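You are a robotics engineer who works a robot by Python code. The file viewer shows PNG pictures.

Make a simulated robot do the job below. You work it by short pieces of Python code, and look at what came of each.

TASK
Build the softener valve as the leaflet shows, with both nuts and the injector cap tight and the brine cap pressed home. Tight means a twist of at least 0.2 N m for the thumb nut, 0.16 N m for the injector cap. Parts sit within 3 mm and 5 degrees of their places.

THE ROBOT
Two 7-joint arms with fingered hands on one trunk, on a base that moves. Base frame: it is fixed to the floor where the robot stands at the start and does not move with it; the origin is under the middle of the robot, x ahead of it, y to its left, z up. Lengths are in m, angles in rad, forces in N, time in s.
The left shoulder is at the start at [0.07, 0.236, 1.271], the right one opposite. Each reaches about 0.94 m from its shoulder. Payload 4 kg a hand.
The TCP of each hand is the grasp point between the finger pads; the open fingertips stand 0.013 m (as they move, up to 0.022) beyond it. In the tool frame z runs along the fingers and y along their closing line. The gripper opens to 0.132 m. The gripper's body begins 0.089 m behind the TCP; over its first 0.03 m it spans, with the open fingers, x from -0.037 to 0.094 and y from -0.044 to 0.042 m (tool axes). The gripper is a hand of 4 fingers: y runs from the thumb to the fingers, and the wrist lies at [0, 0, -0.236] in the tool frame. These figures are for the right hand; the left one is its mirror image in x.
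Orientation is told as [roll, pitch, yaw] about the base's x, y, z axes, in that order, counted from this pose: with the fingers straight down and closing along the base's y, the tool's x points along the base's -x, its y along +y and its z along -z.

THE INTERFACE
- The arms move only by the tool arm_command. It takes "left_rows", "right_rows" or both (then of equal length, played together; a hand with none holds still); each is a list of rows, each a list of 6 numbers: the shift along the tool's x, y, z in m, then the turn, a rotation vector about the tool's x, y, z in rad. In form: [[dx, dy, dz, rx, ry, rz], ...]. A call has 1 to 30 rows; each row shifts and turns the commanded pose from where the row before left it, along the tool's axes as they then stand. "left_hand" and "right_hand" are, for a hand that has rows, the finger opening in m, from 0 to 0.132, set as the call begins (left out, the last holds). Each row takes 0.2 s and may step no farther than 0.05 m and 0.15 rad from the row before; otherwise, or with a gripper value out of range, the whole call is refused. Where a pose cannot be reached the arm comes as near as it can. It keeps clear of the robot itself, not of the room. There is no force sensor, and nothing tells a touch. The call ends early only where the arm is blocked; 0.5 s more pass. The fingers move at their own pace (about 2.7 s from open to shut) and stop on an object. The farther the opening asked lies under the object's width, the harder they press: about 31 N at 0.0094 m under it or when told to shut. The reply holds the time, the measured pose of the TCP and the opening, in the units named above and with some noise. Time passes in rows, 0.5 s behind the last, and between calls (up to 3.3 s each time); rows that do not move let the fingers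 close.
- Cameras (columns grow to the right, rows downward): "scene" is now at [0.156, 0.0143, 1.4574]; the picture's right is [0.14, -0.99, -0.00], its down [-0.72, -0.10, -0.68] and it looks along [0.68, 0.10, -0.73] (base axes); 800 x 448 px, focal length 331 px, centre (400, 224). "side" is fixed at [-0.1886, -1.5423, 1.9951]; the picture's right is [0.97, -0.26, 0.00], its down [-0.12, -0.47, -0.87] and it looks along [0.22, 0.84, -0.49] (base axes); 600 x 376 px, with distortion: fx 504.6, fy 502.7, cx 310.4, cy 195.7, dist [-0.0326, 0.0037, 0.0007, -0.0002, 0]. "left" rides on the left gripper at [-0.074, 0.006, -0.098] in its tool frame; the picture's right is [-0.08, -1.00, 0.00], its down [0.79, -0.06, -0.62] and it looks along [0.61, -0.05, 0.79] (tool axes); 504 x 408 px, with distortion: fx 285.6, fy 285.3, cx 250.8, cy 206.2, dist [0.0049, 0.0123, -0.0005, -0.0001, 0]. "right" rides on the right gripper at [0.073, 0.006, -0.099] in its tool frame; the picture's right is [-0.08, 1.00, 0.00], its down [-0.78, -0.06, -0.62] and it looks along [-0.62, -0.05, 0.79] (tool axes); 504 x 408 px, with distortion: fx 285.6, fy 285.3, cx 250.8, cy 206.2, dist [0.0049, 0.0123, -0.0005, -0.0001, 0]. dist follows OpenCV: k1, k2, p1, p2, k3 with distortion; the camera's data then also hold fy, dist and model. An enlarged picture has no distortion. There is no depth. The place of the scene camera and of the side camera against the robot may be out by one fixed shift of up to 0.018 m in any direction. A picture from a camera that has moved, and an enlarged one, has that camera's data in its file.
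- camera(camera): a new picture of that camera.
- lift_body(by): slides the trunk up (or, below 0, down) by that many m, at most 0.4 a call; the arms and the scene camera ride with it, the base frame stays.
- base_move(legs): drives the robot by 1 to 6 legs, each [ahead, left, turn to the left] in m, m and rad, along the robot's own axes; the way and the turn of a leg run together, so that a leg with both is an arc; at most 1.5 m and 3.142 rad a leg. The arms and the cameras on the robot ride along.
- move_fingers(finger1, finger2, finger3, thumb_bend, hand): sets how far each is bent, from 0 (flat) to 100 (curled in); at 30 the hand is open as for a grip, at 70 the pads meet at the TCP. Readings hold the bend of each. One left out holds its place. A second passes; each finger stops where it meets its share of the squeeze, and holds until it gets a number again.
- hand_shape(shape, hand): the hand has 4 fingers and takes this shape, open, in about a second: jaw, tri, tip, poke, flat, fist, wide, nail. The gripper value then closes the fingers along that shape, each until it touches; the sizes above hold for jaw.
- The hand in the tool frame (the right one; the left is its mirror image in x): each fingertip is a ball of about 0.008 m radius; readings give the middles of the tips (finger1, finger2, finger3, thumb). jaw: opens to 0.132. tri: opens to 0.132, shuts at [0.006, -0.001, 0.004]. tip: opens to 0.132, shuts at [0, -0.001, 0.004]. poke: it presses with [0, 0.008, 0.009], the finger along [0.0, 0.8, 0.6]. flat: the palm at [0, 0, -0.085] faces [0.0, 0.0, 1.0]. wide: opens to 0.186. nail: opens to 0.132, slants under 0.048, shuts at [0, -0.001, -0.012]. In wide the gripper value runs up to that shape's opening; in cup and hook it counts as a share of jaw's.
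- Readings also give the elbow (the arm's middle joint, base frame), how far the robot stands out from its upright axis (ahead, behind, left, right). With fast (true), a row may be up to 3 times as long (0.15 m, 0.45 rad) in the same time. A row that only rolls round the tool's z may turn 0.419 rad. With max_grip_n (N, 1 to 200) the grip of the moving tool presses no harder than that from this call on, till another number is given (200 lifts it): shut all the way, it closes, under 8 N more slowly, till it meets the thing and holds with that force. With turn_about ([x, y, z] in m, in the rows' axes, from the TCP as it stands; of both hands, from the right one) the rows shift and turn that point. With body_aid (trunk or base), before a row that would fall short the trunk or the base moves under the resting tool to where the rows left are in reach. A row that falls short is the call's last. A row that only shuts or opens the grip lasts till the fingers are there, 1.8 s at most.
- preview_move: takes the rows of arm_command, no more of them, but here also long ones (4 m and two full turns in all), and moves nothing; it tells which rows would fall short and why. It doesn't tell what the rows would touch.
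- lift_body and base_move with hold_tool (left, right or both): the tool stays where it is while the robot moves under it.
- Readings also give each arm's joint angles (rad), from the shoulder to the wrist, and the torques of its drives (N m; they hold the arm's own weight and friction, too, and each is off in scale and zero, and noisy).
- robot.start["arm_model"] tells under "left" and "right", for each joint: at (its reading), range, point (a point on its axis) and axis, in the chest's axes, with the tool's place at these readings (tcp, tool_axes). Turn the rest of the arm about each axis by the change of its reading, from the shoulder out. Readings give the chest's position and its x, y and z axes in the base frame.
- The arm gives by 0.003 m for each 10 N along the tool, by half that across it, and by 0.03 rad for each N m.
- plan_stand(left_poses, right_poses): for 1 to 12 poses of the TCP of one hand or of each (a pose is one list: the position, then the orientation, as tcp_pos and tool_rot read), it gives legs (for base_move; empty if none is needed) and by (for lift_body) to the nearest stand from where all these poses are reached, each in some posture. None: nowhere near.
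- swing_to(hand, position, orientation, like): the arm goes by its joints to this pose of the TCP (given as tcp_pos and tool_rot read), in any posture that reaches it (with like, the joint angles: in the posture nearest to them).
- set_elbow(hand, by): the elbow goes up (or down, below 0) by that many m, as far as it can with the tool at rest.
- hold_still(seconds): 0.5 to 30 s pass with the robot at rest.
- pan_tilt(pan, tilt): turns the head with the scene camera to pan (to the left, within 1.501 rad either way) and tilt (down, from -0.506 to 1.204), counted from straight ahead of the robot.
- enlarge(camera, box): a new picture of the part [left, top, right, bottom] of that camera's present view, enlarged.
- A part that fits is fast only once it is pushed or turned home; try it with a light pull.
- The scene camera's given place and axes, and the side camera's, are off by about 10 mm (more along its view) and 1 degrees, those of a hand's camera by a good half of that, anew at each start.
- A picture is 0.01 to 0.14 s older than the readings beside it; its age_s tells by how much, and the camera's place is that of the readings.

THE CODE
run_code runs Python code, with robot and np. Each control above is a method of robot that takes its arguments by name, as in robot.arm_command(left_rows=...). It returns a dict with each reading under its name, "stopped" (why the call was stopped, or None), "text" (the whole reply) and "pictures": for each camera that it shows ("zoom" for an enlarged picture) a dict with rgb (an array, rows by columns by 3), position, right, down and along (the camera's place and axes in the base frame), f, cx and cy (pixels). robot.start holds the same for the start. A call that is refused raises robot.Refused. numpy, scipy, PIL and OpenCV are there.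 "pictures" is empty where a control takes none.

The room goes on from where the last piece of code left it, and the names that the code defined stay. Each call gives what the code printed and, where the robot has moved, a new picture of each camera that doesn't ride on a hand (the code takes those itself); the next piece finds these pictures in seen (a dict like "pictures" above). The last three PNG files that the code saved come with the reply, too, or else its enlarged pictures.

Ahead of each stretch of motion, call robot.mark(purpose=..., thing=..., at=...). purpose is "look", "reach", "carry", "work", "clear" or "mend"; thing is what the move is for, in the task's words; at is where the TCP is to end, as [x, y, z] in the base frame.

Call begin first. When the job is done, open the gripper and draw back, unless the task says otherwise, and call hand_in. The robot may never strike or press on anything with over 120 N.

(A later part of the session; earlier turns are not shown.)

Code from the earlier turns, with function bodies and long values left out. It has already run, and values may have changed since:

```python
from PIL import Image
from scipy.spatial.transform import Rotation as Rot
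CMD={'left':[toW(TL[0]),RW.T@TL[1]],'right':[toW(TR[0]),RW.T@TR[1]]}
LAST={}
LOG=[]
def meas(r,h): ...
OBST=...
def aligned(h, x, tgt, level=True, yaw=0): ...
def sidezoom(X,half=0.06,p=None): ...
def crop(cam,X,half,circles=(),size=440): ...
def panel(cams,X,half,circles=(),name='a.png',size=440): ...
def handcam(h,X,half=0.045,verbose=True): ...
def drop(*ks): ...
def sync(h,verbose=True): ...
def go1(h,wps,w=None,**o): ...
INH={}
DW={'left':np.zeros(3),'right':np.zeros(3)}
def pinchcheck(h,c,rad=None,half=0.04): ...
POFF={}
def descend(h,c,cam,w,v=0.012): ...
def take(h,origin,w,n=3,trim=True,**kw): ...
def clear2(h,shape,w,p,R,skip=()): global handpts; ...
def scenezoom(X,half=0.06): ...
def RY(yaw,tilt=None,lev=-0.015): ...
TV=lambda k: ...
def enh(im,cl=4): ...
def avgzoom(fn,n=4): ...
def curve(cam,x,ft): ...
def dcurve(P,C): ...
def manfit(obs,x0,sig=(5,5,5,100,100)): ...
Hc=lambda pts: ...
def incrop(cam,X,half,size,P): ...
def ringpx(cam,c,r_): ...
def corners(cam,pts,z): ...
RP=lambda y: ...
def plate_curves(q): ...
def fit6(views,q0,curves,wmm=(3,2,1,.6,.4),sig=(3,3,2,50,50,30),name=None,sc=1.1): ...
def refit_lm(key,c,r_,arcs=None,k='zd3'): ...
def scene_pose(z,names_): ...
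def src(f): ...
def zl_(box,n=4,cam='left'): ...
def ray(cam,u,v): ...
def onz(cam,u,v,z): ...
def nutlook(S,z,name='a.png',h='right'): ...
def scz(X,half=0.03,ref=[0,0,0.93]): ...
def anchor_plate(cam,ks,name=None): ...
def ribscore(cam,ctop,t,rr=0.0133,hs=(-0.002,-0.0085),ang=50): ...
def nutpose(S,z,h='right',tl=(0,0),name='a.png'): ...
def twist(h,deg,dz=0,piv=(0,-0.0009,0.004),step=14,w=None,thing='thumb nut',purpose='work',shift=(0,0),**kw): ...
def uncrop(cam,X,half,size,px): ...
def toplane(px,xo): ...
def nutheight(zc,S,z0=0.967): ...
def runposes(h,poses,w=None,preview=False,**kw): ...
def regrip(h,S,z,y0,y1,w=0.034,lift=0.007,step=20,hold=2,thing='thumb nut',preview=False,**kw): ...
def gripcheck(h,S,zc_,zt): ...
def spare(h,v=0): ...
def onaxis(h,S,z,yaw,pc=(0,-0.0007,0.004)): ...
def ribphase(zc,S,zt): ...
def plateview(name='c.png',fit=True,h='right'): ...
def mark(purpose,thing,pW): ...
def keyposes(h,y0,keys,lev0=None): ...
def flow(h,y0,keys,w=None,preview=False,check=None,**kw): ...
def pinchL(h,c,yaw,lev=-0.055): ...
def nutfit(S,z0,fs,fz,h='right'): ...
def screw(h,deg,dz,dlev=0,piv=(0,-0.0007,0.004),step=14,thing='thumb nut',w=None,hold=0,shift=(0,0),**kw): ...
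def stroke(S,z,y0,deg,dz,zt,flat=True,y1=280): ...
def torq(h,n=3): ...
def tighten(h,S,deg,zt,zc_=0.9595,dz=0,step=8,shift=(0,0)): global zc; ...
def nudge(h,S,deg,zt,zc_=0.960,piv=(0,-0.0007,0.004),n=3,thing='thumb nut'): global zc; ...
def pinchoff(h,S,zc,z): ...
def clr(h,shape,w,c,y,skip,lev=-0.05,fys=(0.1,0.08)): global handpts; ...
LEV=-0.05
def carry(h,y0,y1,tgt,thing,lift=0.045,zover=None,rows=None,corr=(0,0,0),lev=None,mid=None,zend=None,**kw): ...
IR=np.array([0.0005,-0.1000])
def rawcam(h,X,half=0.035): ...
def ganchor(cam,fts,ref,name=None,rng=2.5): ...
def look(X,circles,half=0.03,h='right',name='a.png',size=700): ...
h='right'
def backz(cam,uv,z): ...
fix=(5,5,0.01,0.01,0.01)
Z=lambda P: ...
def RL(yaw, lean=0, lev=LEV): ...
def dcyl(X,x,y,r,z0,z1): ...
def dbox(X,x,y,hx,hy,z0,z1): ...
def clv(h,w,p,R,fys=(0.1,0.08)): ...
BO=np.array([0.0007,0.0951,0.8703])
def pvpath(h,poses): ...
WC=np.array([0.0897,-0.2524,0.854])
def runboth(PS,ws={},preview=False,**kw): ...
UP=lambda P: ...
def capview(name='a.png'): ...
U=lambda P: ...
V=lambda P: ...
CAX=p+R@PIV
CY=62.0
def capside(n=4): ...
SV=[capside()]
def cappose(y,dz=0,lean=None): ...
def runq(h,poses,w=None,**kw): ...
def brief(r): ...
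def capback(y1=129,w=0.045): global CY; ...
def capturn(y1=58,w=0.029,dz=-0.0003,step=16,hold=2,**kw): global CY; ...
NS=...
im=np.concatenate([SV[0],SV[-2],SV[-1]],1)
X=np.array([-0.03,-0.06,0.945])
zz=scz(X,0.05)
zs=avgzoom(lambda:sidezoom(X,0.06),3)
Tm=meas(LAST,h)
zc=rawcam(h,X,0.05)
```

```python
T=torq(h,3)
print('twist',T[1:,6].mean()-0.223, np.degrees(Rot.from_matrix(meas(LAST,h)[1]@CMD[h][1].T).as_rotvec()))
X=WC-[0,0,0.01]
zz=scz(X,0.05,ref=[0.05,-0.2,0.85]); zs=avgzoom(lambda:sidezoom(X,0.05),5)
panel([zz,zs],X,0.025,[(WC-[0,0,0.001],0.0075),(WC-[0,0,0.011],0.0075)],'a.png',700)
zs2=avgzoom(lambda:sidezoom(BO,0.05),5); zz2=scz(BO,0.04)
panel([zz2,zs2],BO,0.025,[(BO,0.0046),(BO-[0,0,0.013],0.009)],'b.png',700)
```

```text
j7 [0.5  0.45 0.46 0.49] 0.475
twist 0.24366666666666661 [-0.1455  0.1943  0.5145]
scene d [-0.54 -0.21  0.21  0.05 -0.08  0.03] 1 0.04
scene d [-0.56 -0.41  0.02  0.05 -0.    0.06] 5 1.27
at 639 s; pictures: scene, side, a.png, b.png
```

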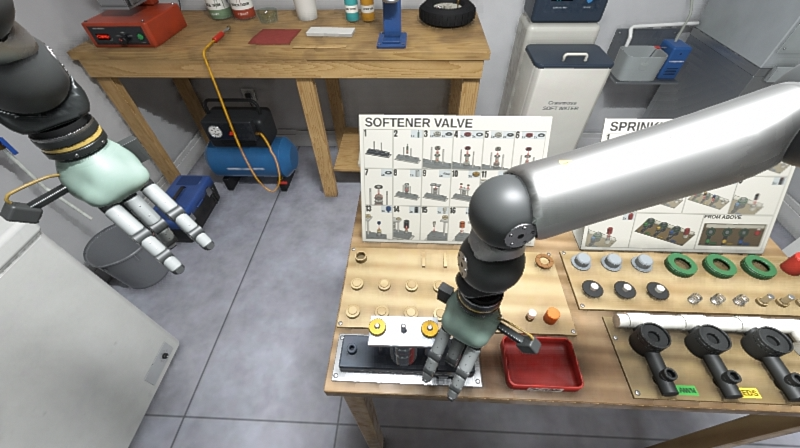

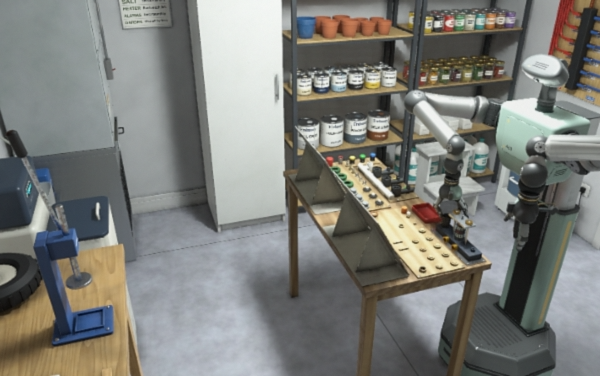

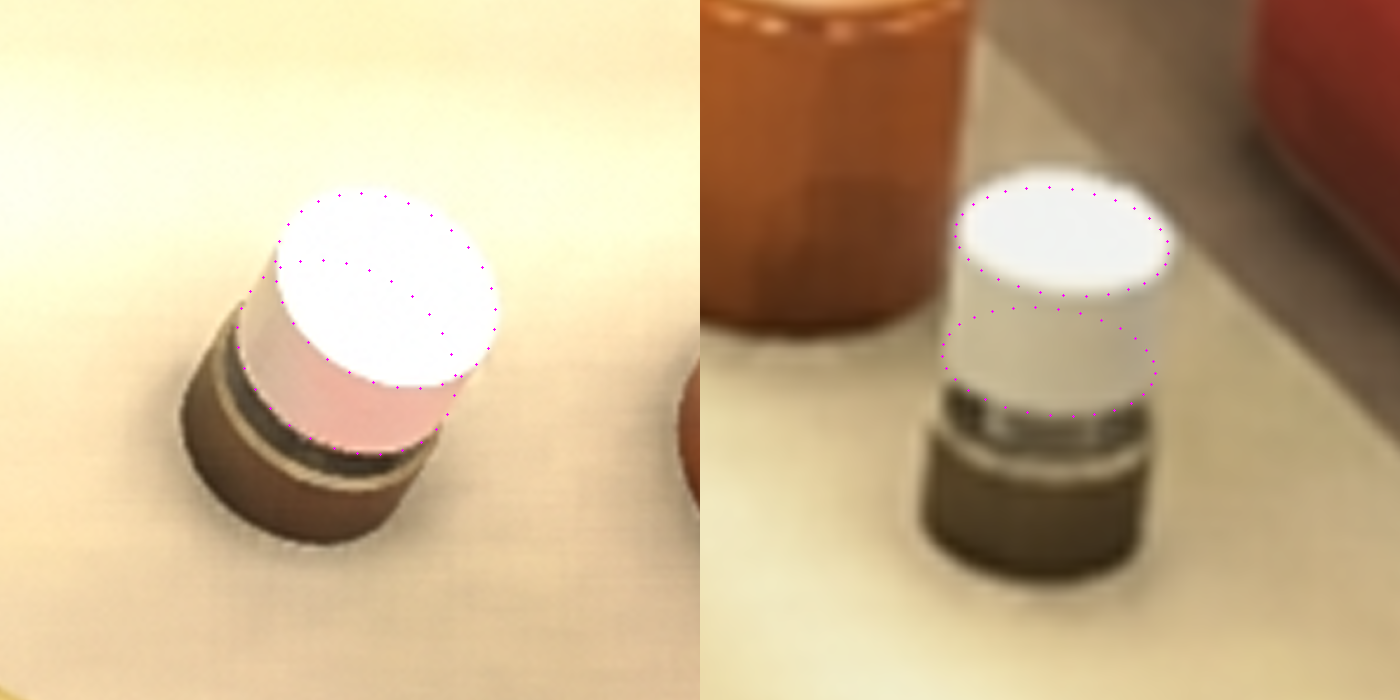

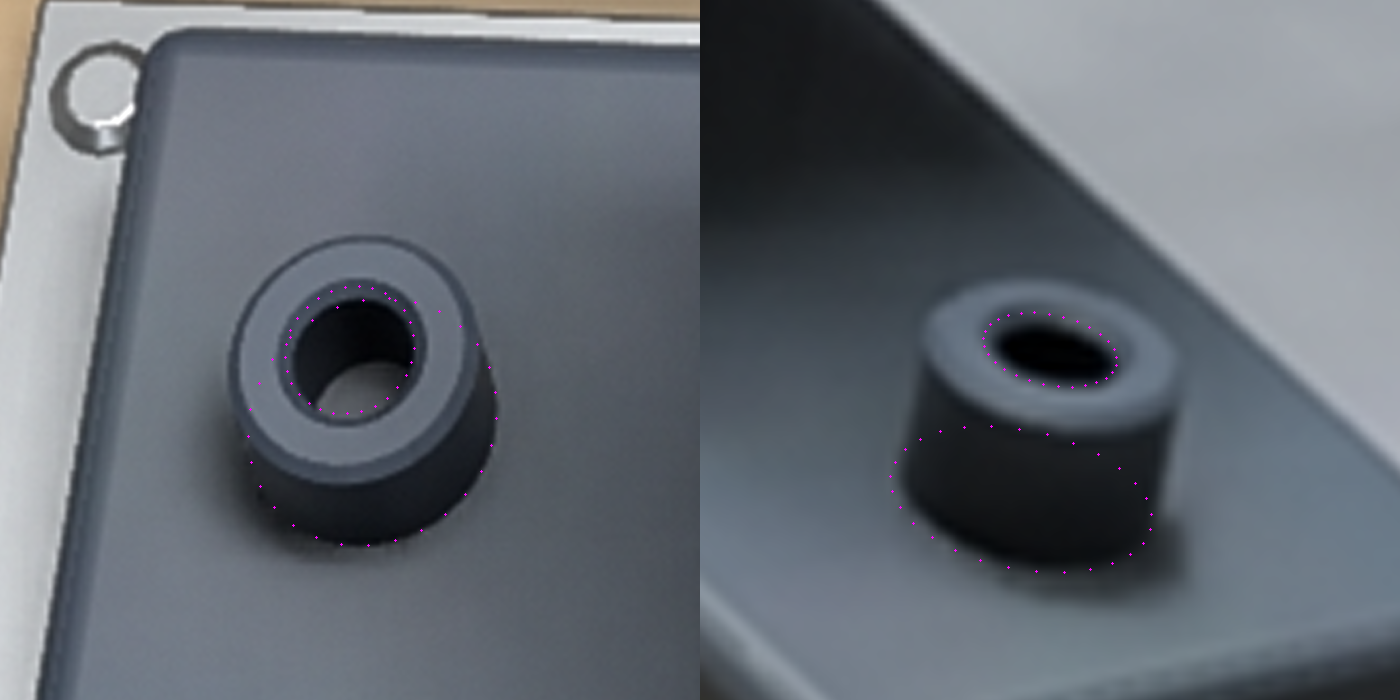

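```python
OBST['screen']=(IR[0],IR[1],0.018,0.910)
WC=np.array([0.0897,-0.2524,0.8543]); cW=WC-[0,0,0.0042]
for y in (220,225,230,235,240,245): print(y,clr(h,'tip',0.025,cW,y,('wvalve','wcup')),pvpath(h,[(np.array([0,-0.1,0.96]),RY(60)),(np.array([0.09,-0.252,0.9]),RY(150)),(pinchL(h,cW,y,LEV),RY(y,lev=LEV))]))
```

```text
220 [(5, 'ocap'), (5, 'ocap')] ['every row is in reach']
225 [(7, 'ocap'), (7, 'ocap')] ['every row is in reach']
230 [(10, 'ocap'), (10, 'ocap')] ['every row is in reach']
235 [(12, 'ocap'), (12, 'ocap')] ['every row is in reach']
240 [(13, 'tray'), (13, 'tray')] ['every row is in reach']
245 [(12, 'tray'), (12, 'tray')] ['every row is in reach']
at 639 s; pictures: scene, side
```

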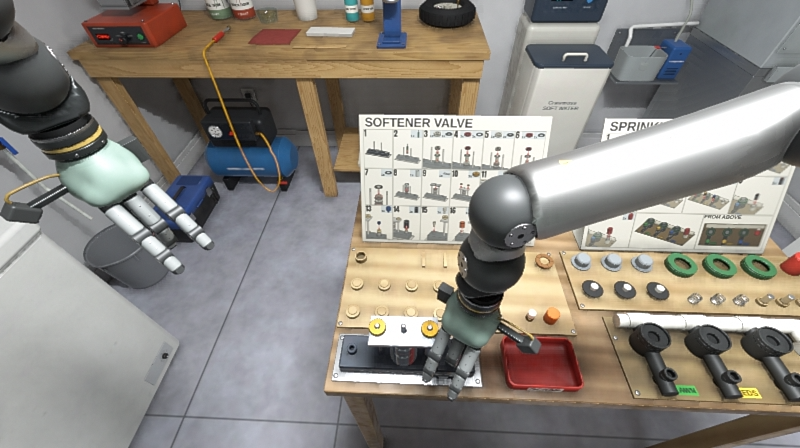

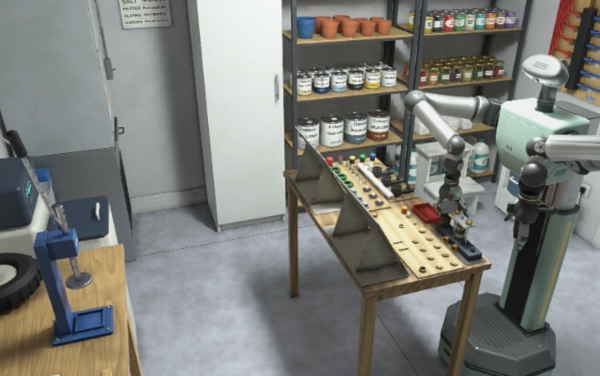

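```python
p,R=CMD[h]
ph=pinchL(h,cW+[0,0,0.026],236,LEV)
k1=[(2,p,58,LEV),(3,p+[0,0,0.002],58,LEV),(5,p+[0,-0.0005,0.018],62,LEV),(7,p+[0.002,-0.008,0.034],72,LEV)]
k2=[(11,np.array([0.03,-0.17,0.945]),122,LEV),(16,np.array([0.075,-0.235,0.925]),190,LEV),(20,np.r_[ph[:2]+[-0.001,0.001],0.893],233,LEV),(22,ph,236,LEV)]
PR,f=keyposes(h,58,k1+k2)
print([clear2(h,'tip',0.045,P,Q)[0] for P,Q in PR])
mark('clear','injector cap',PR[6][0])
r=runposes(h,PR[:7],0.046)
mark('reach','brine valve',pinchL(h,cW,236,LEV))
r=runposes(h,PR[7:],0.026,fast=f)
zc=handcam(h,cW,0.04)
X0=np.r_[IR,0.88]
zs=avgzoom(lambda:sidezoom(X0,0.05),4); zz=scz(X0,0.05)
panel([zc],cW,0.03,[(WC-[0,0,0.001],0.0075),(WC-[0,0,0.011],0.0075)],'a.png',800)
panel([zs,zz],X0,0.042,[(np.r_[IR,0.8573],0.018),(np.r_[IR,0.9099],0.016)],'b.png',700)
```

```text
max step [0.021 0.249]
[(4, 'screen'), (4, 'screen'), (4, 'screen'), (4, 'screen'), (8, 'screen'), (16, 'screen'), (23, 'screen'), (24, 'screen'), (30, 'screen'), (47, 'screen'), (58, 'screen'), (66, 'screen'), (75, 'screen'), (76, 'wvalve'), (66, 'wvalve'), (58, 'ocap'), (50, 'ocap'), (42, 'ocap'), (35, 'ocap'), (30, 'ocap'), (24, 'ocap'), (21, 'ocap')]
t641.2 right W [  -0.2 -107.4  942.2] yaw 71.8 err [-2.2 -2.1 -0.7] [ 2.  5. -4.] w 46.4 q [ 1.84  0.47 -1.92  2.25 -1.22  0.1   0.54] zc 1.2686
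   [3.0, 56.0, 1.0, 56.0] [[22.8, 99.7, -9.7], [-0.4, 31.4, 5.5], [-22.8, 102.3, -12.0], [-0.7, -33.2, 3.2]] [15.55, 0.59, 7.41, -0.26, 0.13, 0.08, 0.2]
t644.6 right W [  84.8 -254.7  878.9] yaw -124.0 err [-4.1 -2.1 -1.5] [-2.  6.  0.] w 26.3 q [ 1.9   0.75 -2.26  2.09 -1.07 -0.06 -2.82] zc 1.2637
   [2.0, 62.0, 1.0, 62.0] [[22.9, 100.9, -10.7], [0.2, 21.0, 5.3], [-23.1, 101.5, -11.7], [-0.4, -22.6, 3.1]] [16.09, -0.33, 7.37, 0.53, -0.05, -0.14, 0.27]
no landmarks
scene d [-0.56 -0.4  -0.22  0.08  0.02  0.07] 7 1.42
at 645 s; pictures: scene, side, a.png, b.png
```

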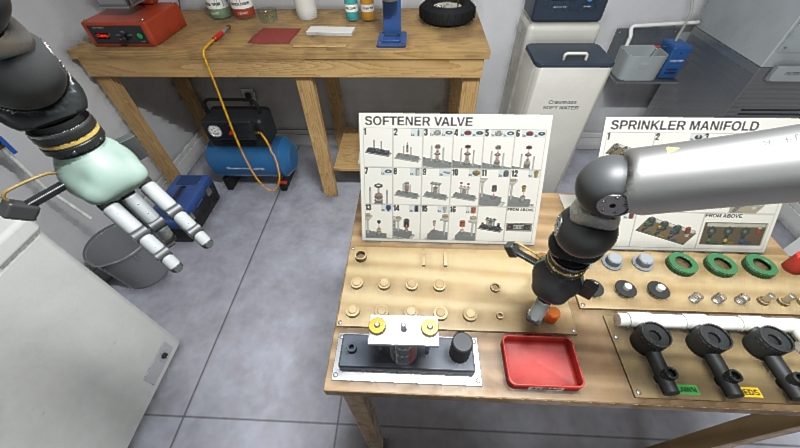

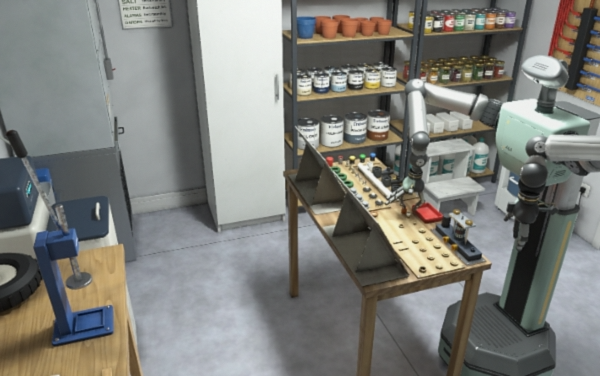

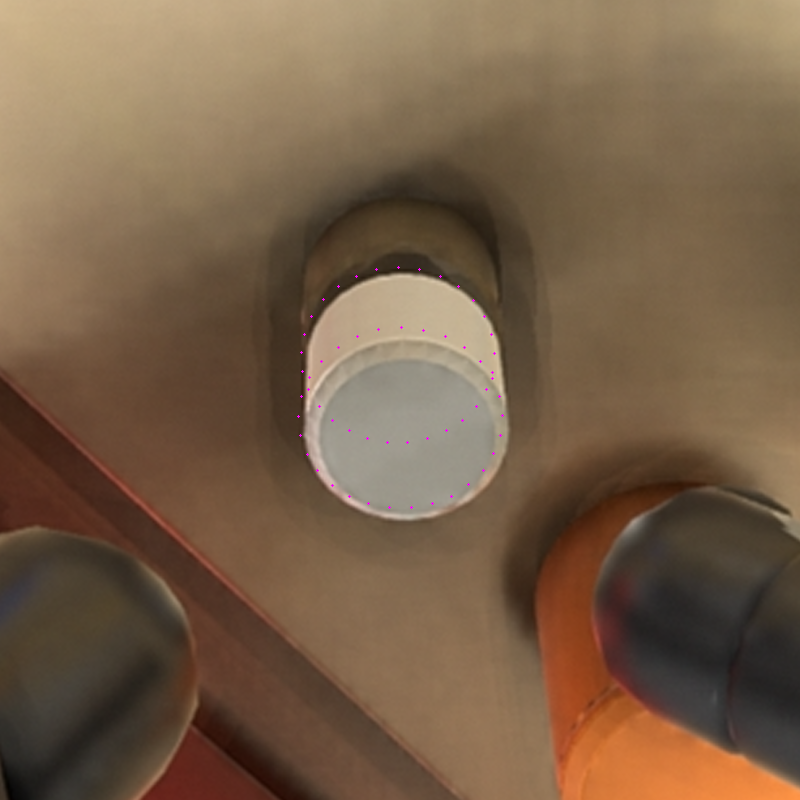

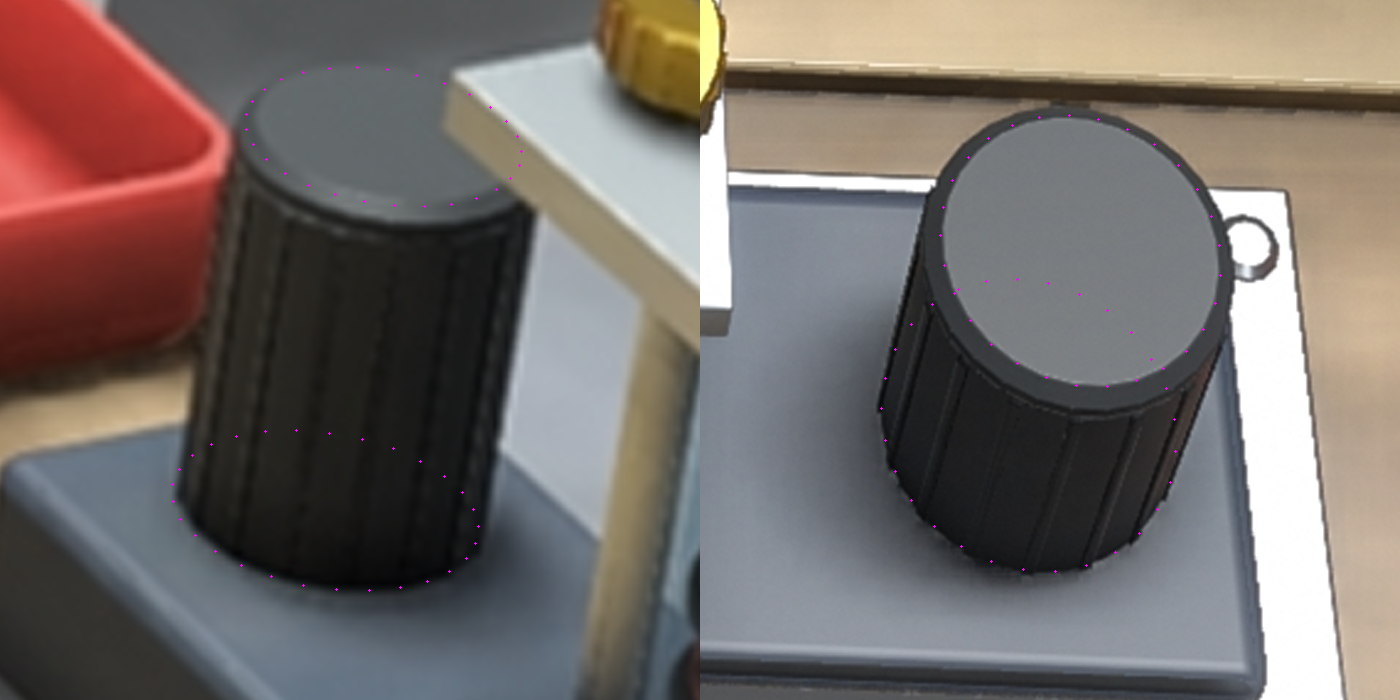

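```python
U=lambda P:uncrop(zc,cW,0.03,800,P)
xw=manfit([(zc,('c',0,0.0065,None),U([(406,359),(320,435),(496,435),(408,514)])),(zc,('c',-0.001,0.0075,None),U([(406,338),(304,430),(508,428),(406,520)])),(zc,('c',-0.0115,0.0075,None),U([(404,273),(345,292),(465,292)]))],[*WC,0,0],sig=(3,3,0.7,0.01,0.01))
W2=xw[:3].copy(); cW=W2-[0,0,0.0045]
r=descend(h,cW,zc,0.025)
zc=pinchcheck(h,cW)
zs=avgzoom(lambda:sidezoom(cW,0.05),3)
panel([zc,zs],cW,0.03,[(W2-[0,0,0.001],0.0075)],'a.png',700)
```

```text
manfit [  89.6 -253.2  854.5   -0.    -0. ] [[-0.1, -0.1, 0.0, 0.0], [0.0, 0.1, -0.0, 0.2], [0.1, 0.1, 0.2]]
tips read [  85.4 -255.2  874.9] seen [  85.4 -255.2  874.9] aim [  89.6 -253.2  850. ]
t645.9 right W [  87.1 -253.9  853.1] yaw -124.1 err [-6.  -3.2 -2.4] [-2.  5. -3.] w 24.8 q [ 1.84  0.73 -2.27  2.04 -1.03 -0.09 -2.84] zc 1.2637
no landmarks
pinch off (tool axes) seen [-2.  -0.9  0.8] read [-2.  -0.9  0.8]
at 646 s; pictures: scene, side, a.png
```

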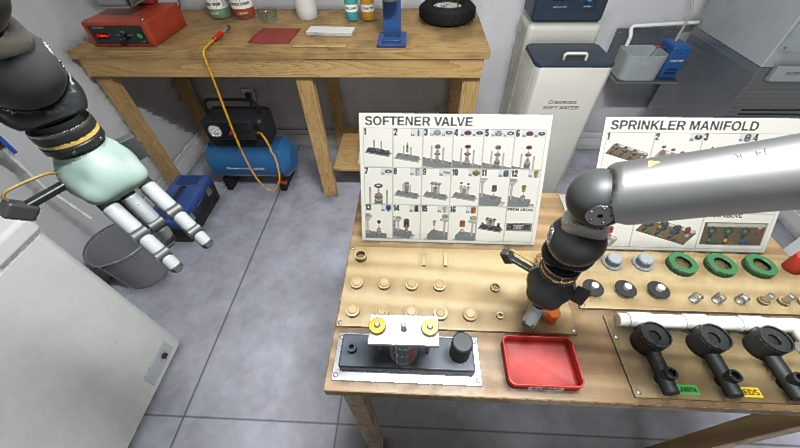

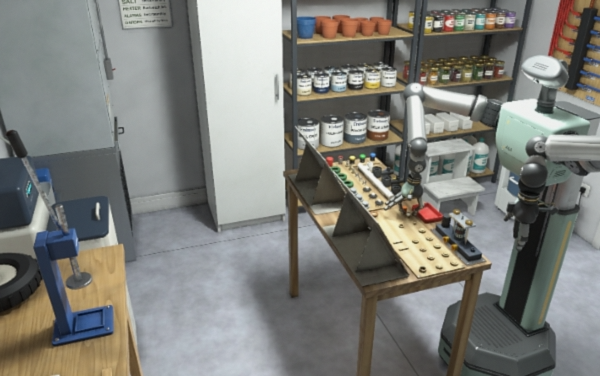

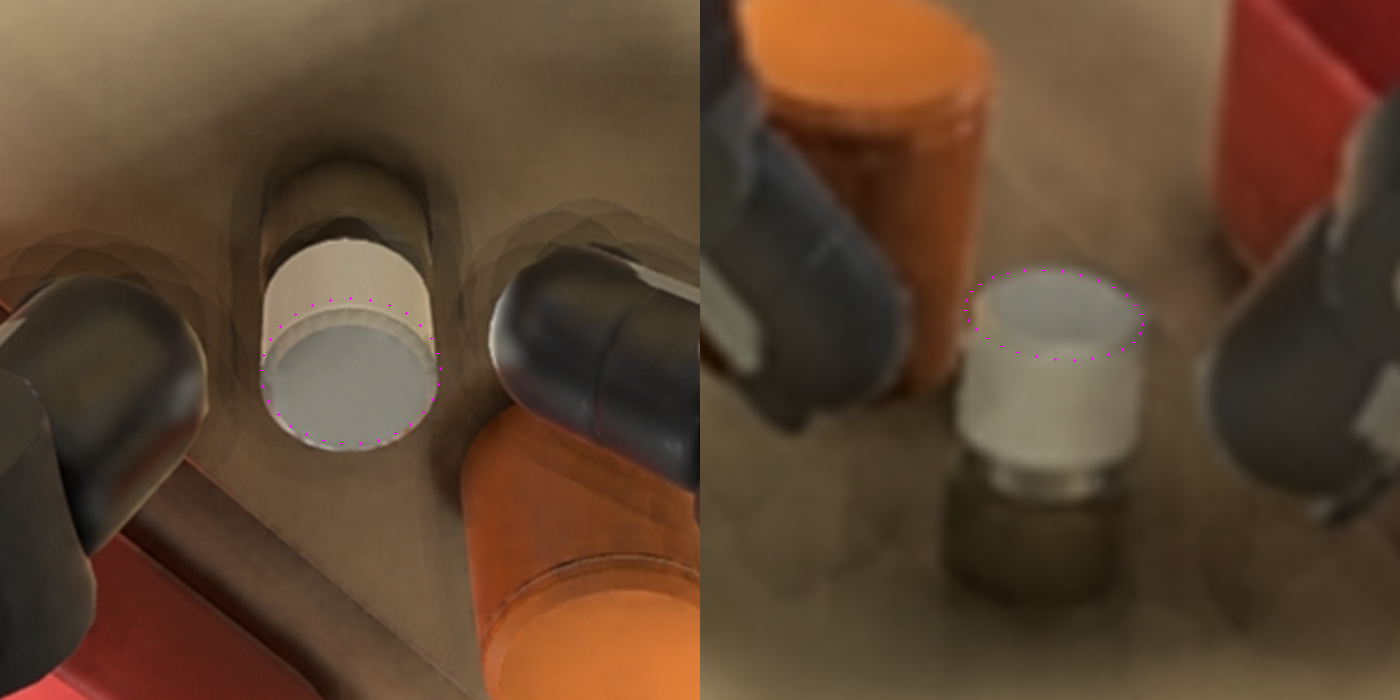

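```python
POFF[h]=CMD[h][1]@np.array([-0.0009,0,0.0008])
r=take(h,np.r_[W2[:2],0.8296],0.0095,n=3,max_grip_n=9)
Tm0=meas(LAST,h)
zc=rawcam(h,cW,0.04); zs=avgzoom(lambda:sidezoom(cW,0.05),3)
panel([zc,zs],cW,0.03,[],'a.png',700)
print(INH[h],Tm0[0])
```

```text
t646.9 right W [  88.3 -253.2  854.8] yaw -124.1 err [-5.3 -3.3 -1.5] [-1.  4. -3.] w 12.4 q [ 1.84  0.73 -2.27  2.04 -1.04 -0.09 -2.84] zc 1.2637
  tips [[-0.1, 11.8, 4.9], [-0.1, -16.0, 2.8]]
[-0.005  -0.0027  0.0266] [ 0.0883 -0.2532  0.8548]
at 647 s; pictures: scene, side, a.png
```

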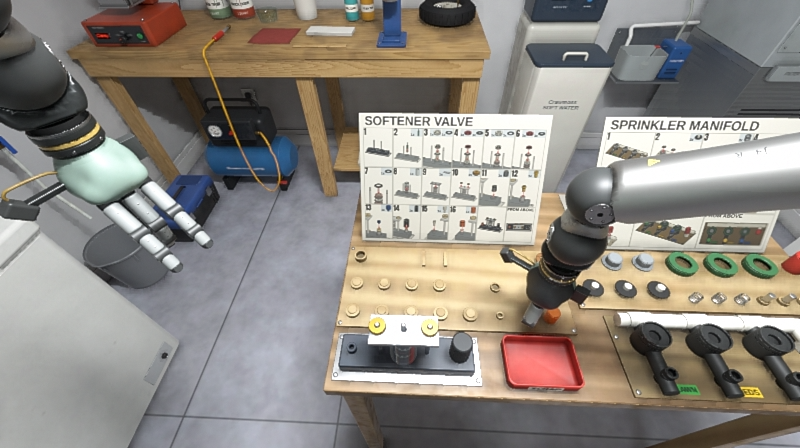

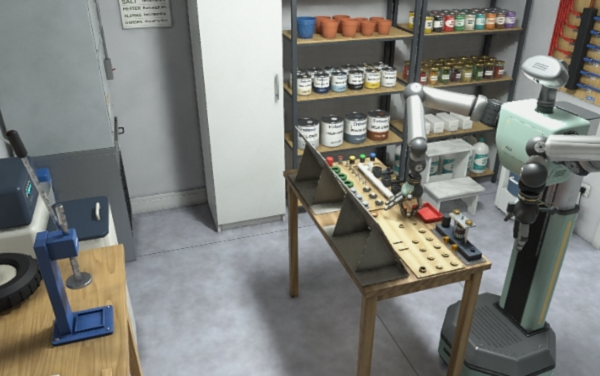

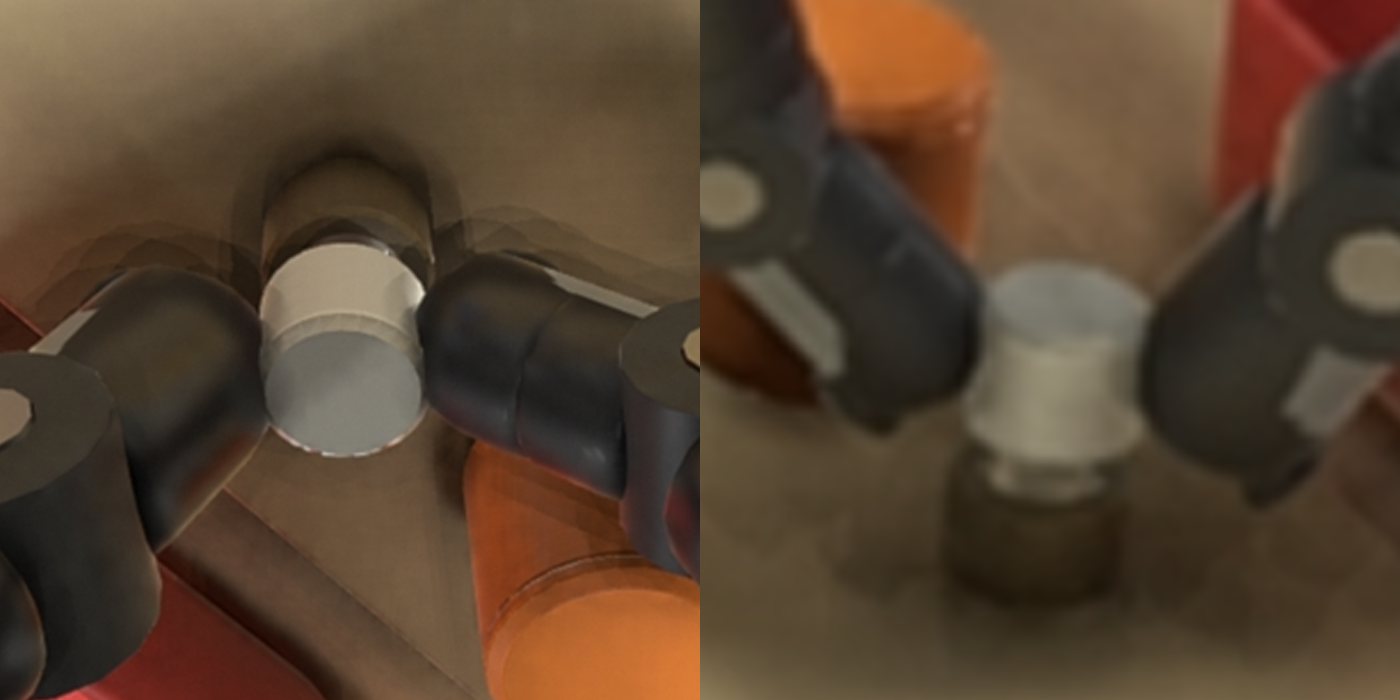

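```python
drop('wvalve')
p,R=CMD[h]
offT=Tm0[1].T@(np.r_[W2[:2],0.8296]-Tm0[0]-DW[h]); print(offT)
YB_=276
pe=BO+[0,0,0.006]-RY(YB_,lev=LEV)@offT-DW[h]+[0.002,0.001,0]
keys=[(2,p+[0,0,0.010],236,LEV),(5,p+[0.002,0.006,0.045],236,LEV),(10,np.array([0.125,-0.13,0.925]),246,LEV),(15,np.array([0.128,0.02,0.93]),260,LEV),(19,np.array([0.085,0.108,0.925]),271,LEV),(23,np.r_[pe[:2]+[0.003,0.003],0.914],YB_,LEV),(26,pe,YB_,LEV)]
PR,f=keyposes(h,236,keys); print([clv(h,0.014,P,Q) for P,Q in PR[4:]]); print(min(clear2(h,'tip',0.014,P,Q,('plate','nutL','studL','wcup'))[0] for P,Q in PR[3:-4]))
runposes(h,PR,preview=True)
mark('carry','brine valve',pe-[0,0,0.019])
r=runposes(h,PR,fast=f)
X0=BO+[0,0,0.011]
zc=avgzoom(lambda:rawcam(h,X0,0.032),2); zs=avgzoom(lambda:sidezoom(X0,0.05),6)
Image.fromarray(crop(zc,X0,0.026,[],1000)).save('a.png'); Image.fromarray(crop(zs,X0,0.026,[],1000)).save('b.png')
```

```text
[ 0.0001 -0.0014  0.0252]
max step [0.032 0.054]
[(52, 'tray'), (59, 'tray'), (68, 'tray'), (77, 'tray'), (86, 'plate'), (68, 'plate'), (54, 'plate'), (48, 'plate'), (49, 'plate'), (49, 'plate'), (48, 'plate'), (44, 'plate'), (40, 'plate'), (43, 'plate'), (43, 'plate'), (38, 'plate'), (34, 'nutL'), (30, 'plate'), (29, 'plate'), (29, 'plate'), (27, 'plate'), (25, 'plate')]
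(33, 'boss')
26 rows ['every row is in reach']
t652.6 right W [ -0.9  93.6 899.3] yaw -84.4 err [-2.3 -2.6 -2.2] [-4.  7. -7.] w 11.7 q [ 1.83 -0.18 -1.97  1.78 -1.1   0.12 -2.81] zc 1.2649
   [22.0, 68.0, 16.0, 66.0] [[23.1, 82.0, 0.9], [-0.1, 11.8, 4.9], [-22.5, 86.7, 0.3], [-0.1, -16.0, 2.8]] [15.73, 3.57, 8.09, -1.04, -0.05, -0.02, 0.24]
at 653 s; pictures: scene, side, a.png, b.png
```

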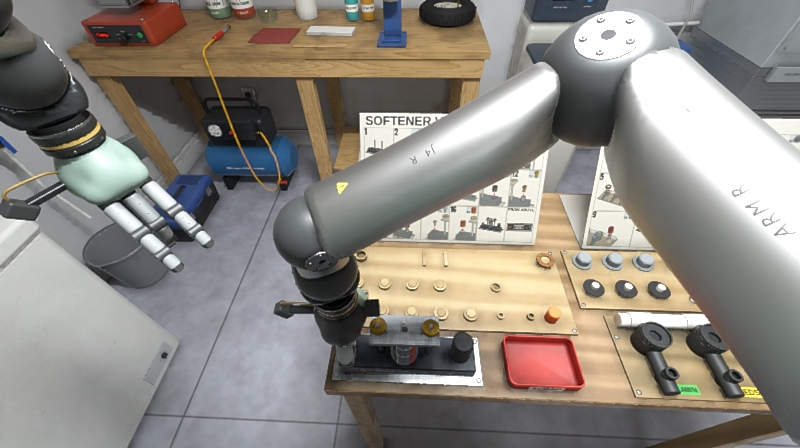

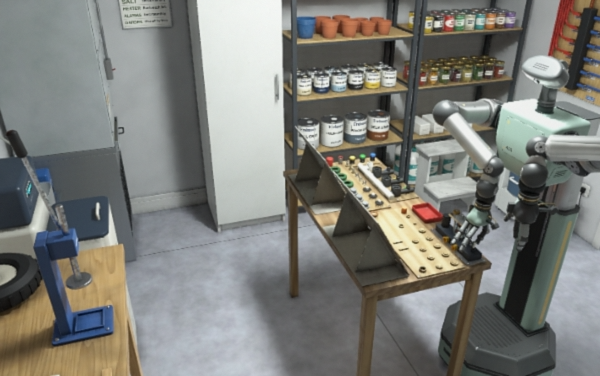

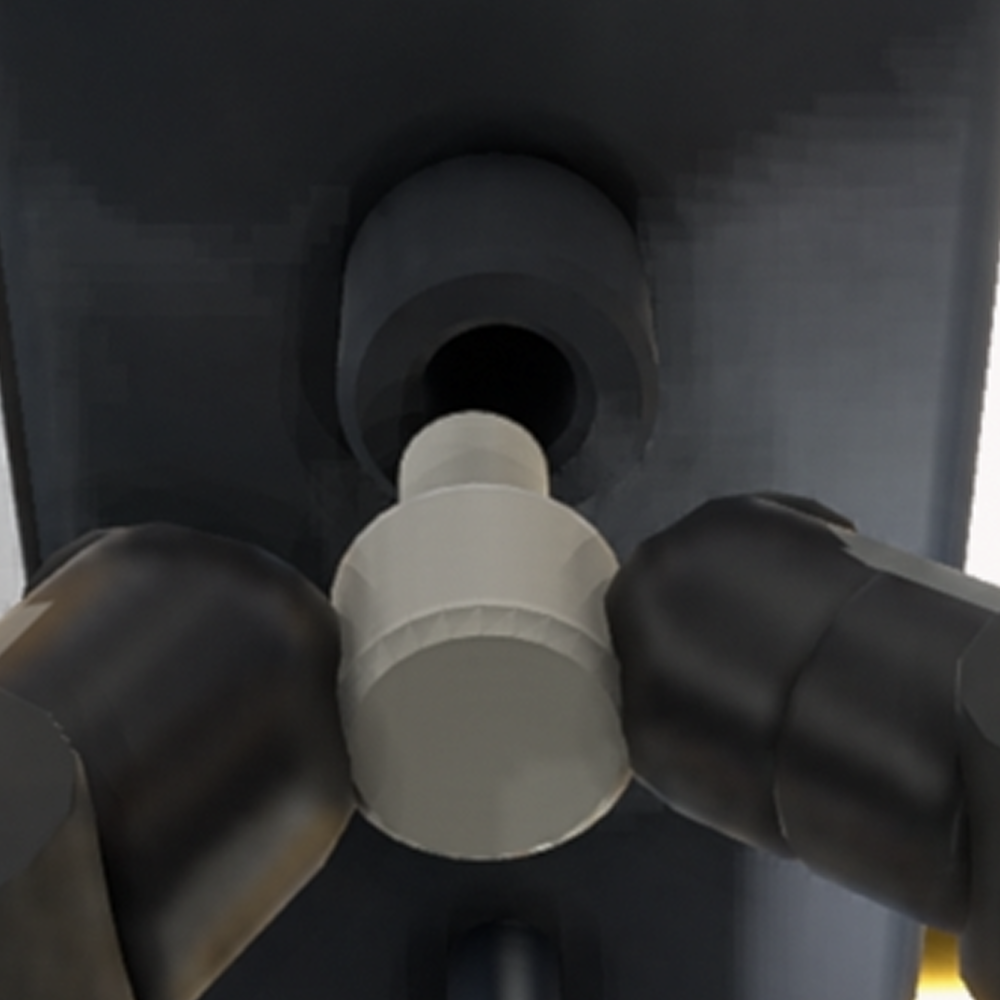

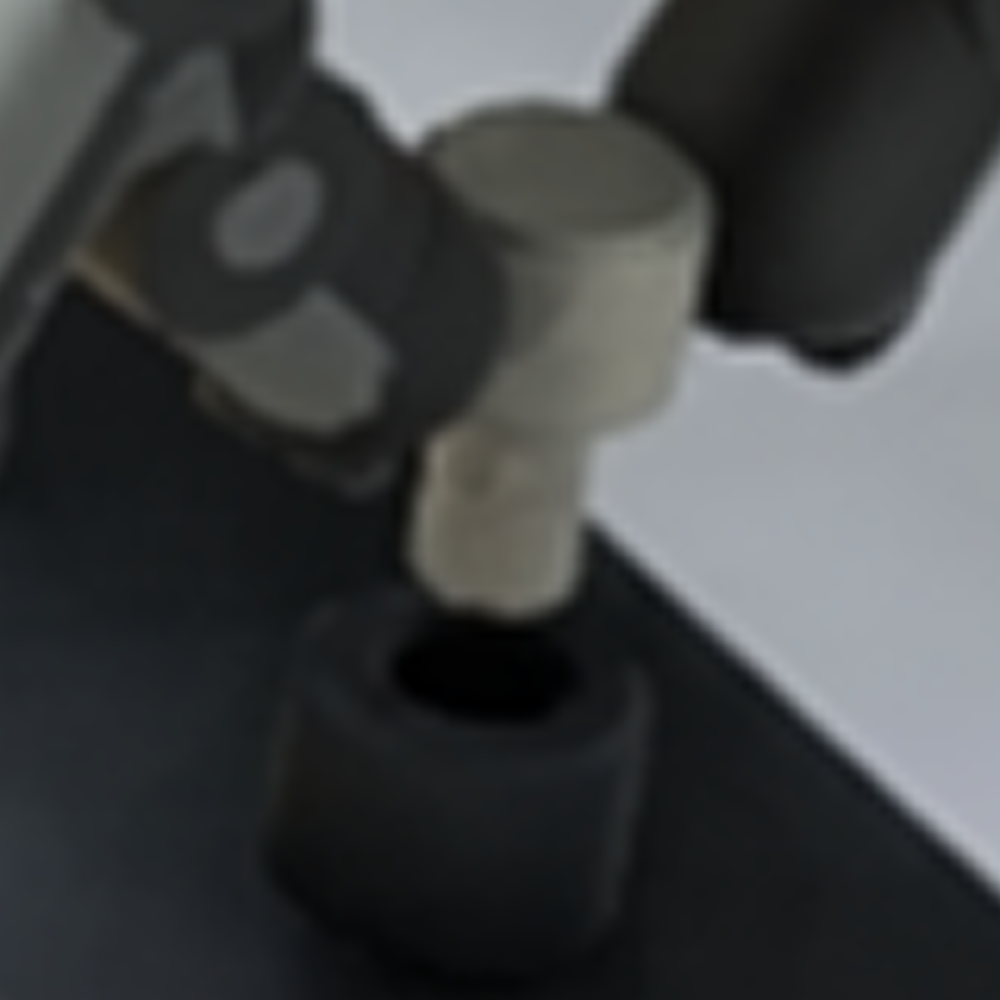

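```python
U=lambda P:uncrop(zc,X0,0.026,1000,P); V=lambda P:uncrop(zs,X0,0.026,1000,P)
xr=manfit([(zc,('c',0,0.008,None),U([(500,272),(420,293),(370,345),(356,400),(585,295),(630,350),(641,400)])),
 (zc,('c',-0.013,0.009,None),U([(495,153),(420,172),(365,220),(575,175),(625,220)])),(zc,('c',-0.001,0.0043,None),U([(500,323),(450,340),(427,378),(555,345),(576,385)])),
 (zc,('c',-0.0008,0.009,None),U([(337,390),(658,385)]))],[*BO,0,0],sig=fix)
za=dict(zc); za['position']=zc['position']-(xr[:3]-BO)
xs=manfit([(zs,('c',-0.0006,0.0046,None),V([(392,672),(580,675),(490,722)])),(zs,('c',-0.001,0.0092,None),V([(290,680),(650,705)])),(zs,('c',-0.013,0.0092,None),V([(262,850),(610,920)]))],[*BO,0,0],sig=fix)
zb=dict(zs); zb['position']=zs['position']-(xs[:3]-BO)
oH=[(za,('c',0.0007,0.0039,None),U([(475,410),(430,422),(403,455),(520,422),(545,455)])),
 (za,('c',0.0135,0.0075,None),U([(475,484),(400,502),(350,548),(550,498),(600,535)])),
 (za,('c',0.0249,0.0065,None),U([(485,636),(400,663),(355,720),(570,660),(620,715)])),
 (za,('c',0.0239,0.0075,None),U([(482,604),(400,625),(565,625),(490,860),(400,838),(580,835)]))]
oS=[(zb,('c',0.0007,0.0041,None),V([(410,560),(582,575),(500,618)])),
 (zb,('c',0.0135,0.0075,None),V([(672,400),(620,430)])),
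 (zb,('c',0.0247,0.0068,None),V([(560,105),(425,165),(700,190),(570,235)]))]
x=manfit(oH+oS,[*BO[:2],0.874,0,0])
x1=manfit(oH,[*BO[:2],0.874,0,0],sig=(5,5,1,100,100))
x2=manfit(oS,[*BO[:2],0.874,0,0],sig=(5,5,1,100,100)); print(BO)
```

```text
manfit [  0.8  94.6 870.3   0.    0. ] [[0.0, 0.0, -0.1, -0.1, 0.1, -0.1, -0.2], [-0.0, -0.1, -0.0, -0.1, -0.1], [0.2, 0.1, -0.2, 0.1, 0.0], [-0.0, -0.2]]
manfit [ -0.6  94.2 870.3   0.    0. ] [[-0.1, 0.7, 0.1], [0.5, -0.4], [-0.3, -0.1]]
manfit [ -0.7  93.7 874.5   8.8 -34.1] [[-0.0, 0.1, 0.2, 0.0, -0.0], [-0.0, 0.1, -0.0, -0.0, -0.1], [0.1, -0.0, -0.1, -0.0, 0.1], [0.2, 0.1, -0.1, 0.2, 0.0, 0.3], [0.4, 0.1, 0.7], [-0.1, 0.0], [-0.0, -0.0, 0.2, -0.4]]
manfit [ -0.8  93.9 874.8  15.  -31.6] [[0.0, 0.1, 0.1, 0.1, 0.1], [-0.0, 0.1, -0.0, -0.0, -0.1], [0.1, -0.0, -0.1, -0.1, 0.1], [0.2, 0.1, -0.1, 0.2, 0.0, 0.2]]
manfit [ -0.4  94.  874.2 -23.1 -67.9] [[0.2, 0.3, 0.4], [-0.1, 0.1], [0.2, 0.1, 0.1, -0.1]]
[0.0007 0.0951 0.8703]
at 653 s; pictures: none, as the robot has not moved
```

```python
x=np.array([-0.0007,0.0937,0.8745,0.008,-0.032])
a=aligned(h,x,[BO[0],BO[1],0.8716])
r=go1(h,[a],v=0.004)
X0=BO+[0,0,0.009]
zc=avgzoom(lambda:rawcam(h,X0,0.03),2); zs=avgzoom(lambda:sidezoom(X0,0.05),6)
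g=lambda im:np.clip((im.astype(float)/170)**0.7*255,0,255).astype(np.uint8)
Image.fromarray(g(np.concatenate([crop(zc,X0,0.02,[],800),crop(zs,X0,0.02,[],800)],1))).save('a.png')
```

```text
t653.3 right W [ -0.3  97.1 896.6] yaw -84.2 err [-2.9 -1.4 -1.9] [ 2.  6. -6.] w 11.6 q [ 1.83 -0.22 -1.98  1.75 -1.12  0.13 -2.81] zc 1.2639
at 653 s; pictures: scene, side, a.png
```

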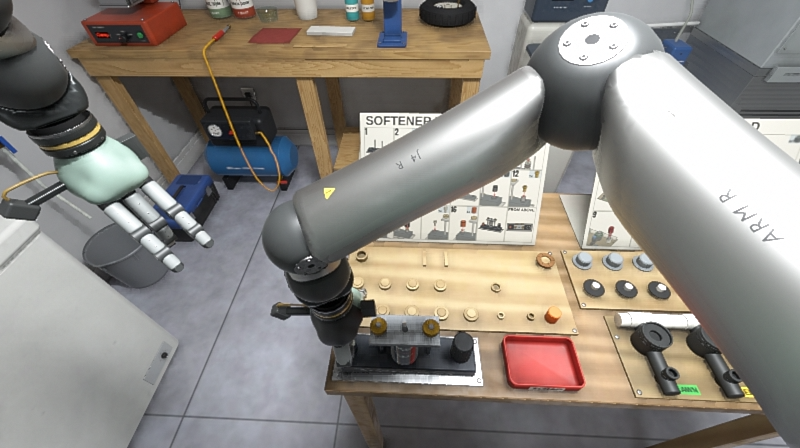

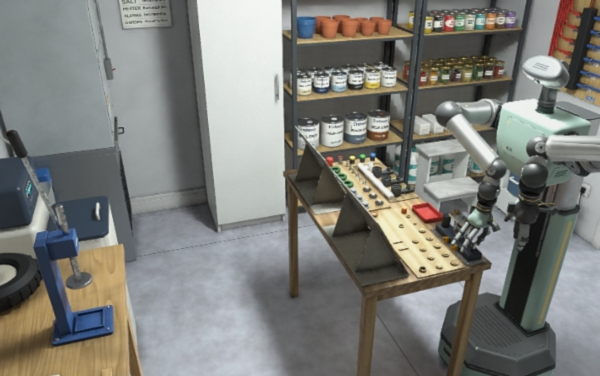

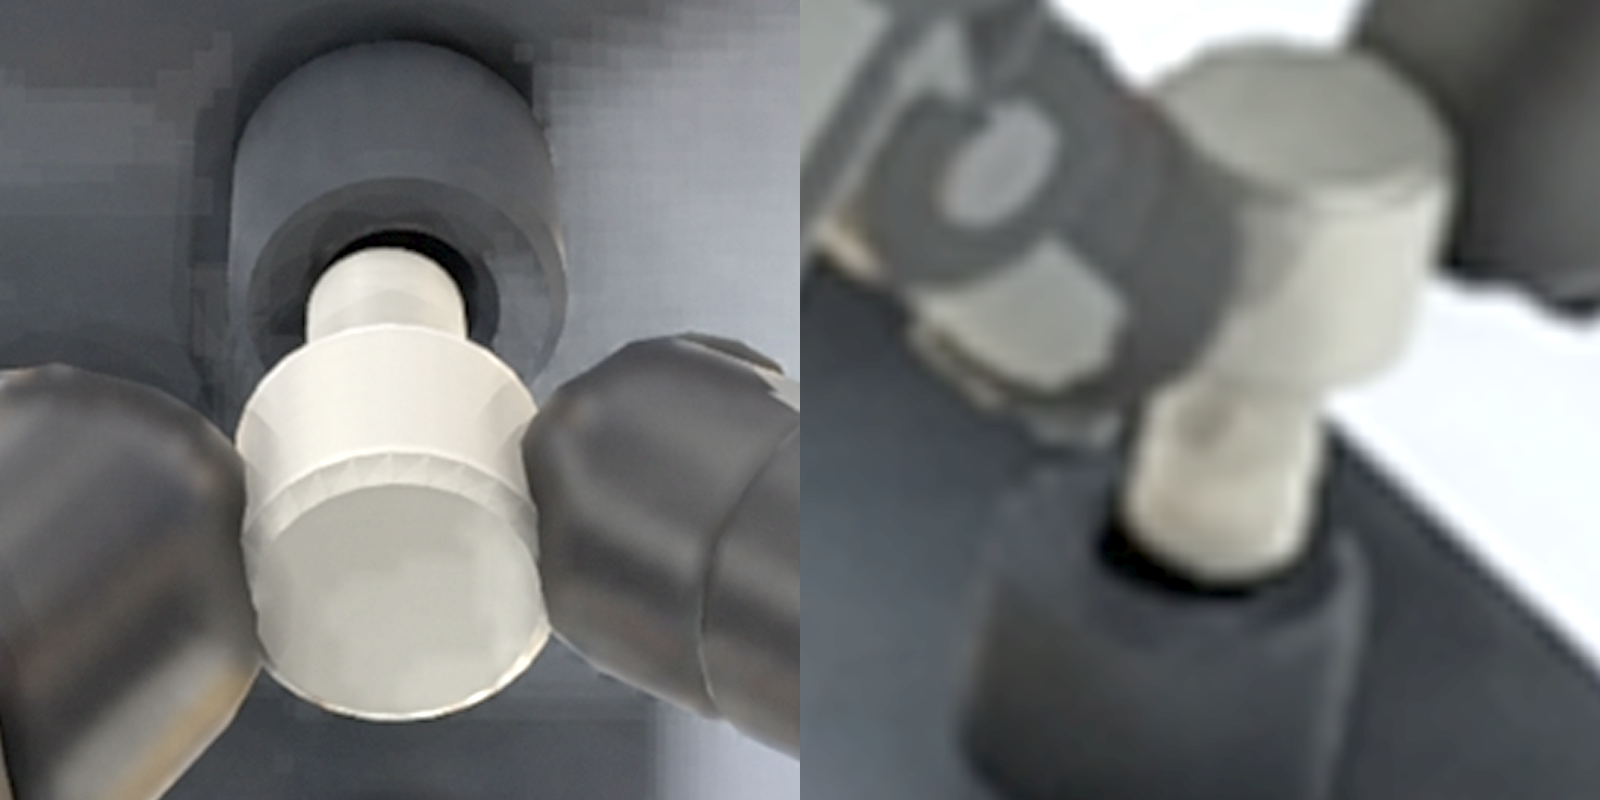

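```python
U=lambda P:uncrop(zc,X0,0.02,800,P); V=lambda P:uncrop(zs,X0,0.02,800,np.array(P)-[800,0])
xr=manfit([(zc,('c',0,0.008,None),U([(398,177),(320,196),(265,248),(247,305),(480,198),(532,250),(549,305)])),
 (zc,('c',-0.013,0.009,None),U([(395,40),(320,58),(260,108),(470,58),(525,105)])),(zc,('c',-0.001,0.0043,None),U([(398,230),(350,243),(455,252),(477,290)])),
 (zc,('c',-0.0008,0.009,None),U([(229,290),(568,285)]))],[*BO,0,0],sig=fix)
za=dict(zc); za['position']=zc['position']-(xr[:3]-BO)
zb=dict(zs); zb['position']=zs['position']-(xs[:3]-BO)
xs2=manfit([(zs,('c',-0.0006,0.0046,None),V([(1095,545),(1200,597)])),(zs,('c',-0.001,0.0092,None),V([(990,545),(1368,585)])),(zs,('c',-0.013,0.0092,None),V([(955,735)]))],[*BO,0,0],sig=fix)
oH=[(za,('c',0.0007,0.0039,None),U([(387,247),(340,260),(312,295),(435,260),(462,295)])),
 (za,('c',0.0135,0.0075,None),U([(388,324),(310,343),(258,390),(465,340),(520,382)])),
 (za,('c',0.0249,0.0065,None),U([(395,484),(310,512),(262,570),(480,508),(533,568)])),
 (za,('c',0.0239,0.0075,None),U([(393,452),(310,473),(480,475),(400,720),(310,698),(495,695)]))]
oS=[(zb,('c',0.0007,0.0041,None),V([(1122,510),(1308,530),(1220,582)])),
 (zb,('c',0.0135,0.0075,None),V([(1405,355),(1345,388)])),
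 (zb,('c',0.0247,0.0068,None),V([(1280,45),(1165,80),(1435,140),(1300,185)]))]
x=manfit(oH+oS,[*BO[:2],0.872,0,0])
x1=manfit(oH,[*BO[:2],0.872,0,0],sig=(5,5,1,100,100))
```

```text
manfit [  0.8  94.6 870.3  -0.    0. ] [[0.1, 0.0, -0.1, -0.1, 0.0, -0.1, -0.1], [0.1, -0.0, -0.1, 0.0, -0.1], [0.1, 0.1, -0.0, -0.1], [-0.1, 0.0]]
manfit [ -0.6  94.1 870.3   0.   -0. ] [[-0.2, 0.1], [0.2, -0.1], [-0.1]]
manfit [  0.1  96.4 871.4  -4.3 -14.6] [[-0.1, -0.0, 0.1, -0.0, 0.0], [-0.0, -0.0, -0.2, -0.0, -0.1], [0.1, -0.2, -0.3, -0.0, -0.0], [0.1, 0.0, -0.1, 0.4, 0.1, 0.5], [0.4, 0.5, 1.0], [0.3, 0.3], [-0.2, -0.7, 0.2, -0.2]]
manfit [  0.1  96.8 872.3  -0.   -7.5] [[0.0, 0.1, 0.1, 0.1, 0.1], [0.1, 0.1, -0.1, -0.0, -0.1], [0.2, -0.0, -0.2, -0.0, -0.1], [0.2, 0.1, -0.1, 0.2, -0.0, 0.2]]
at 653 s; pictures: none, as the robot has not moved
```

```python
p,R=CMD[h]
r=go1(h,[(p+[0.0006,-0.0010,-0.0003],R,0.0002),(p+[0.0006,-0.0010,-0.0026],R)],v=0.004)
print(r['right_joint torques'])
zc=avgzoom(lambda:rawcam(h,X0,0.03),2); zs=avgzoom(lambda:sidezoom(X0,0.05),6)
Image.fromarray(g(np.concatenate([crop(zc,X0,0.02,[],800),crop(zs,X0,0.02,[],800)],1))).save('a.png')
```

```text
t653.7 right W [ -0.4  95.2 894. ] yaw -84.3 err [-3.6 -2.3 -1.9] [ 5.  6. -6.] w 11.6 q [ 1.83 -0.22 -1.98  1.75 -1.11  0.12 -2.81] zc 1.2639
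[15.94, 3.6, 7.78, -1.1, -0.1, -0.11, 0.18]
at 654 s; pictures: scene, side, a.png
```

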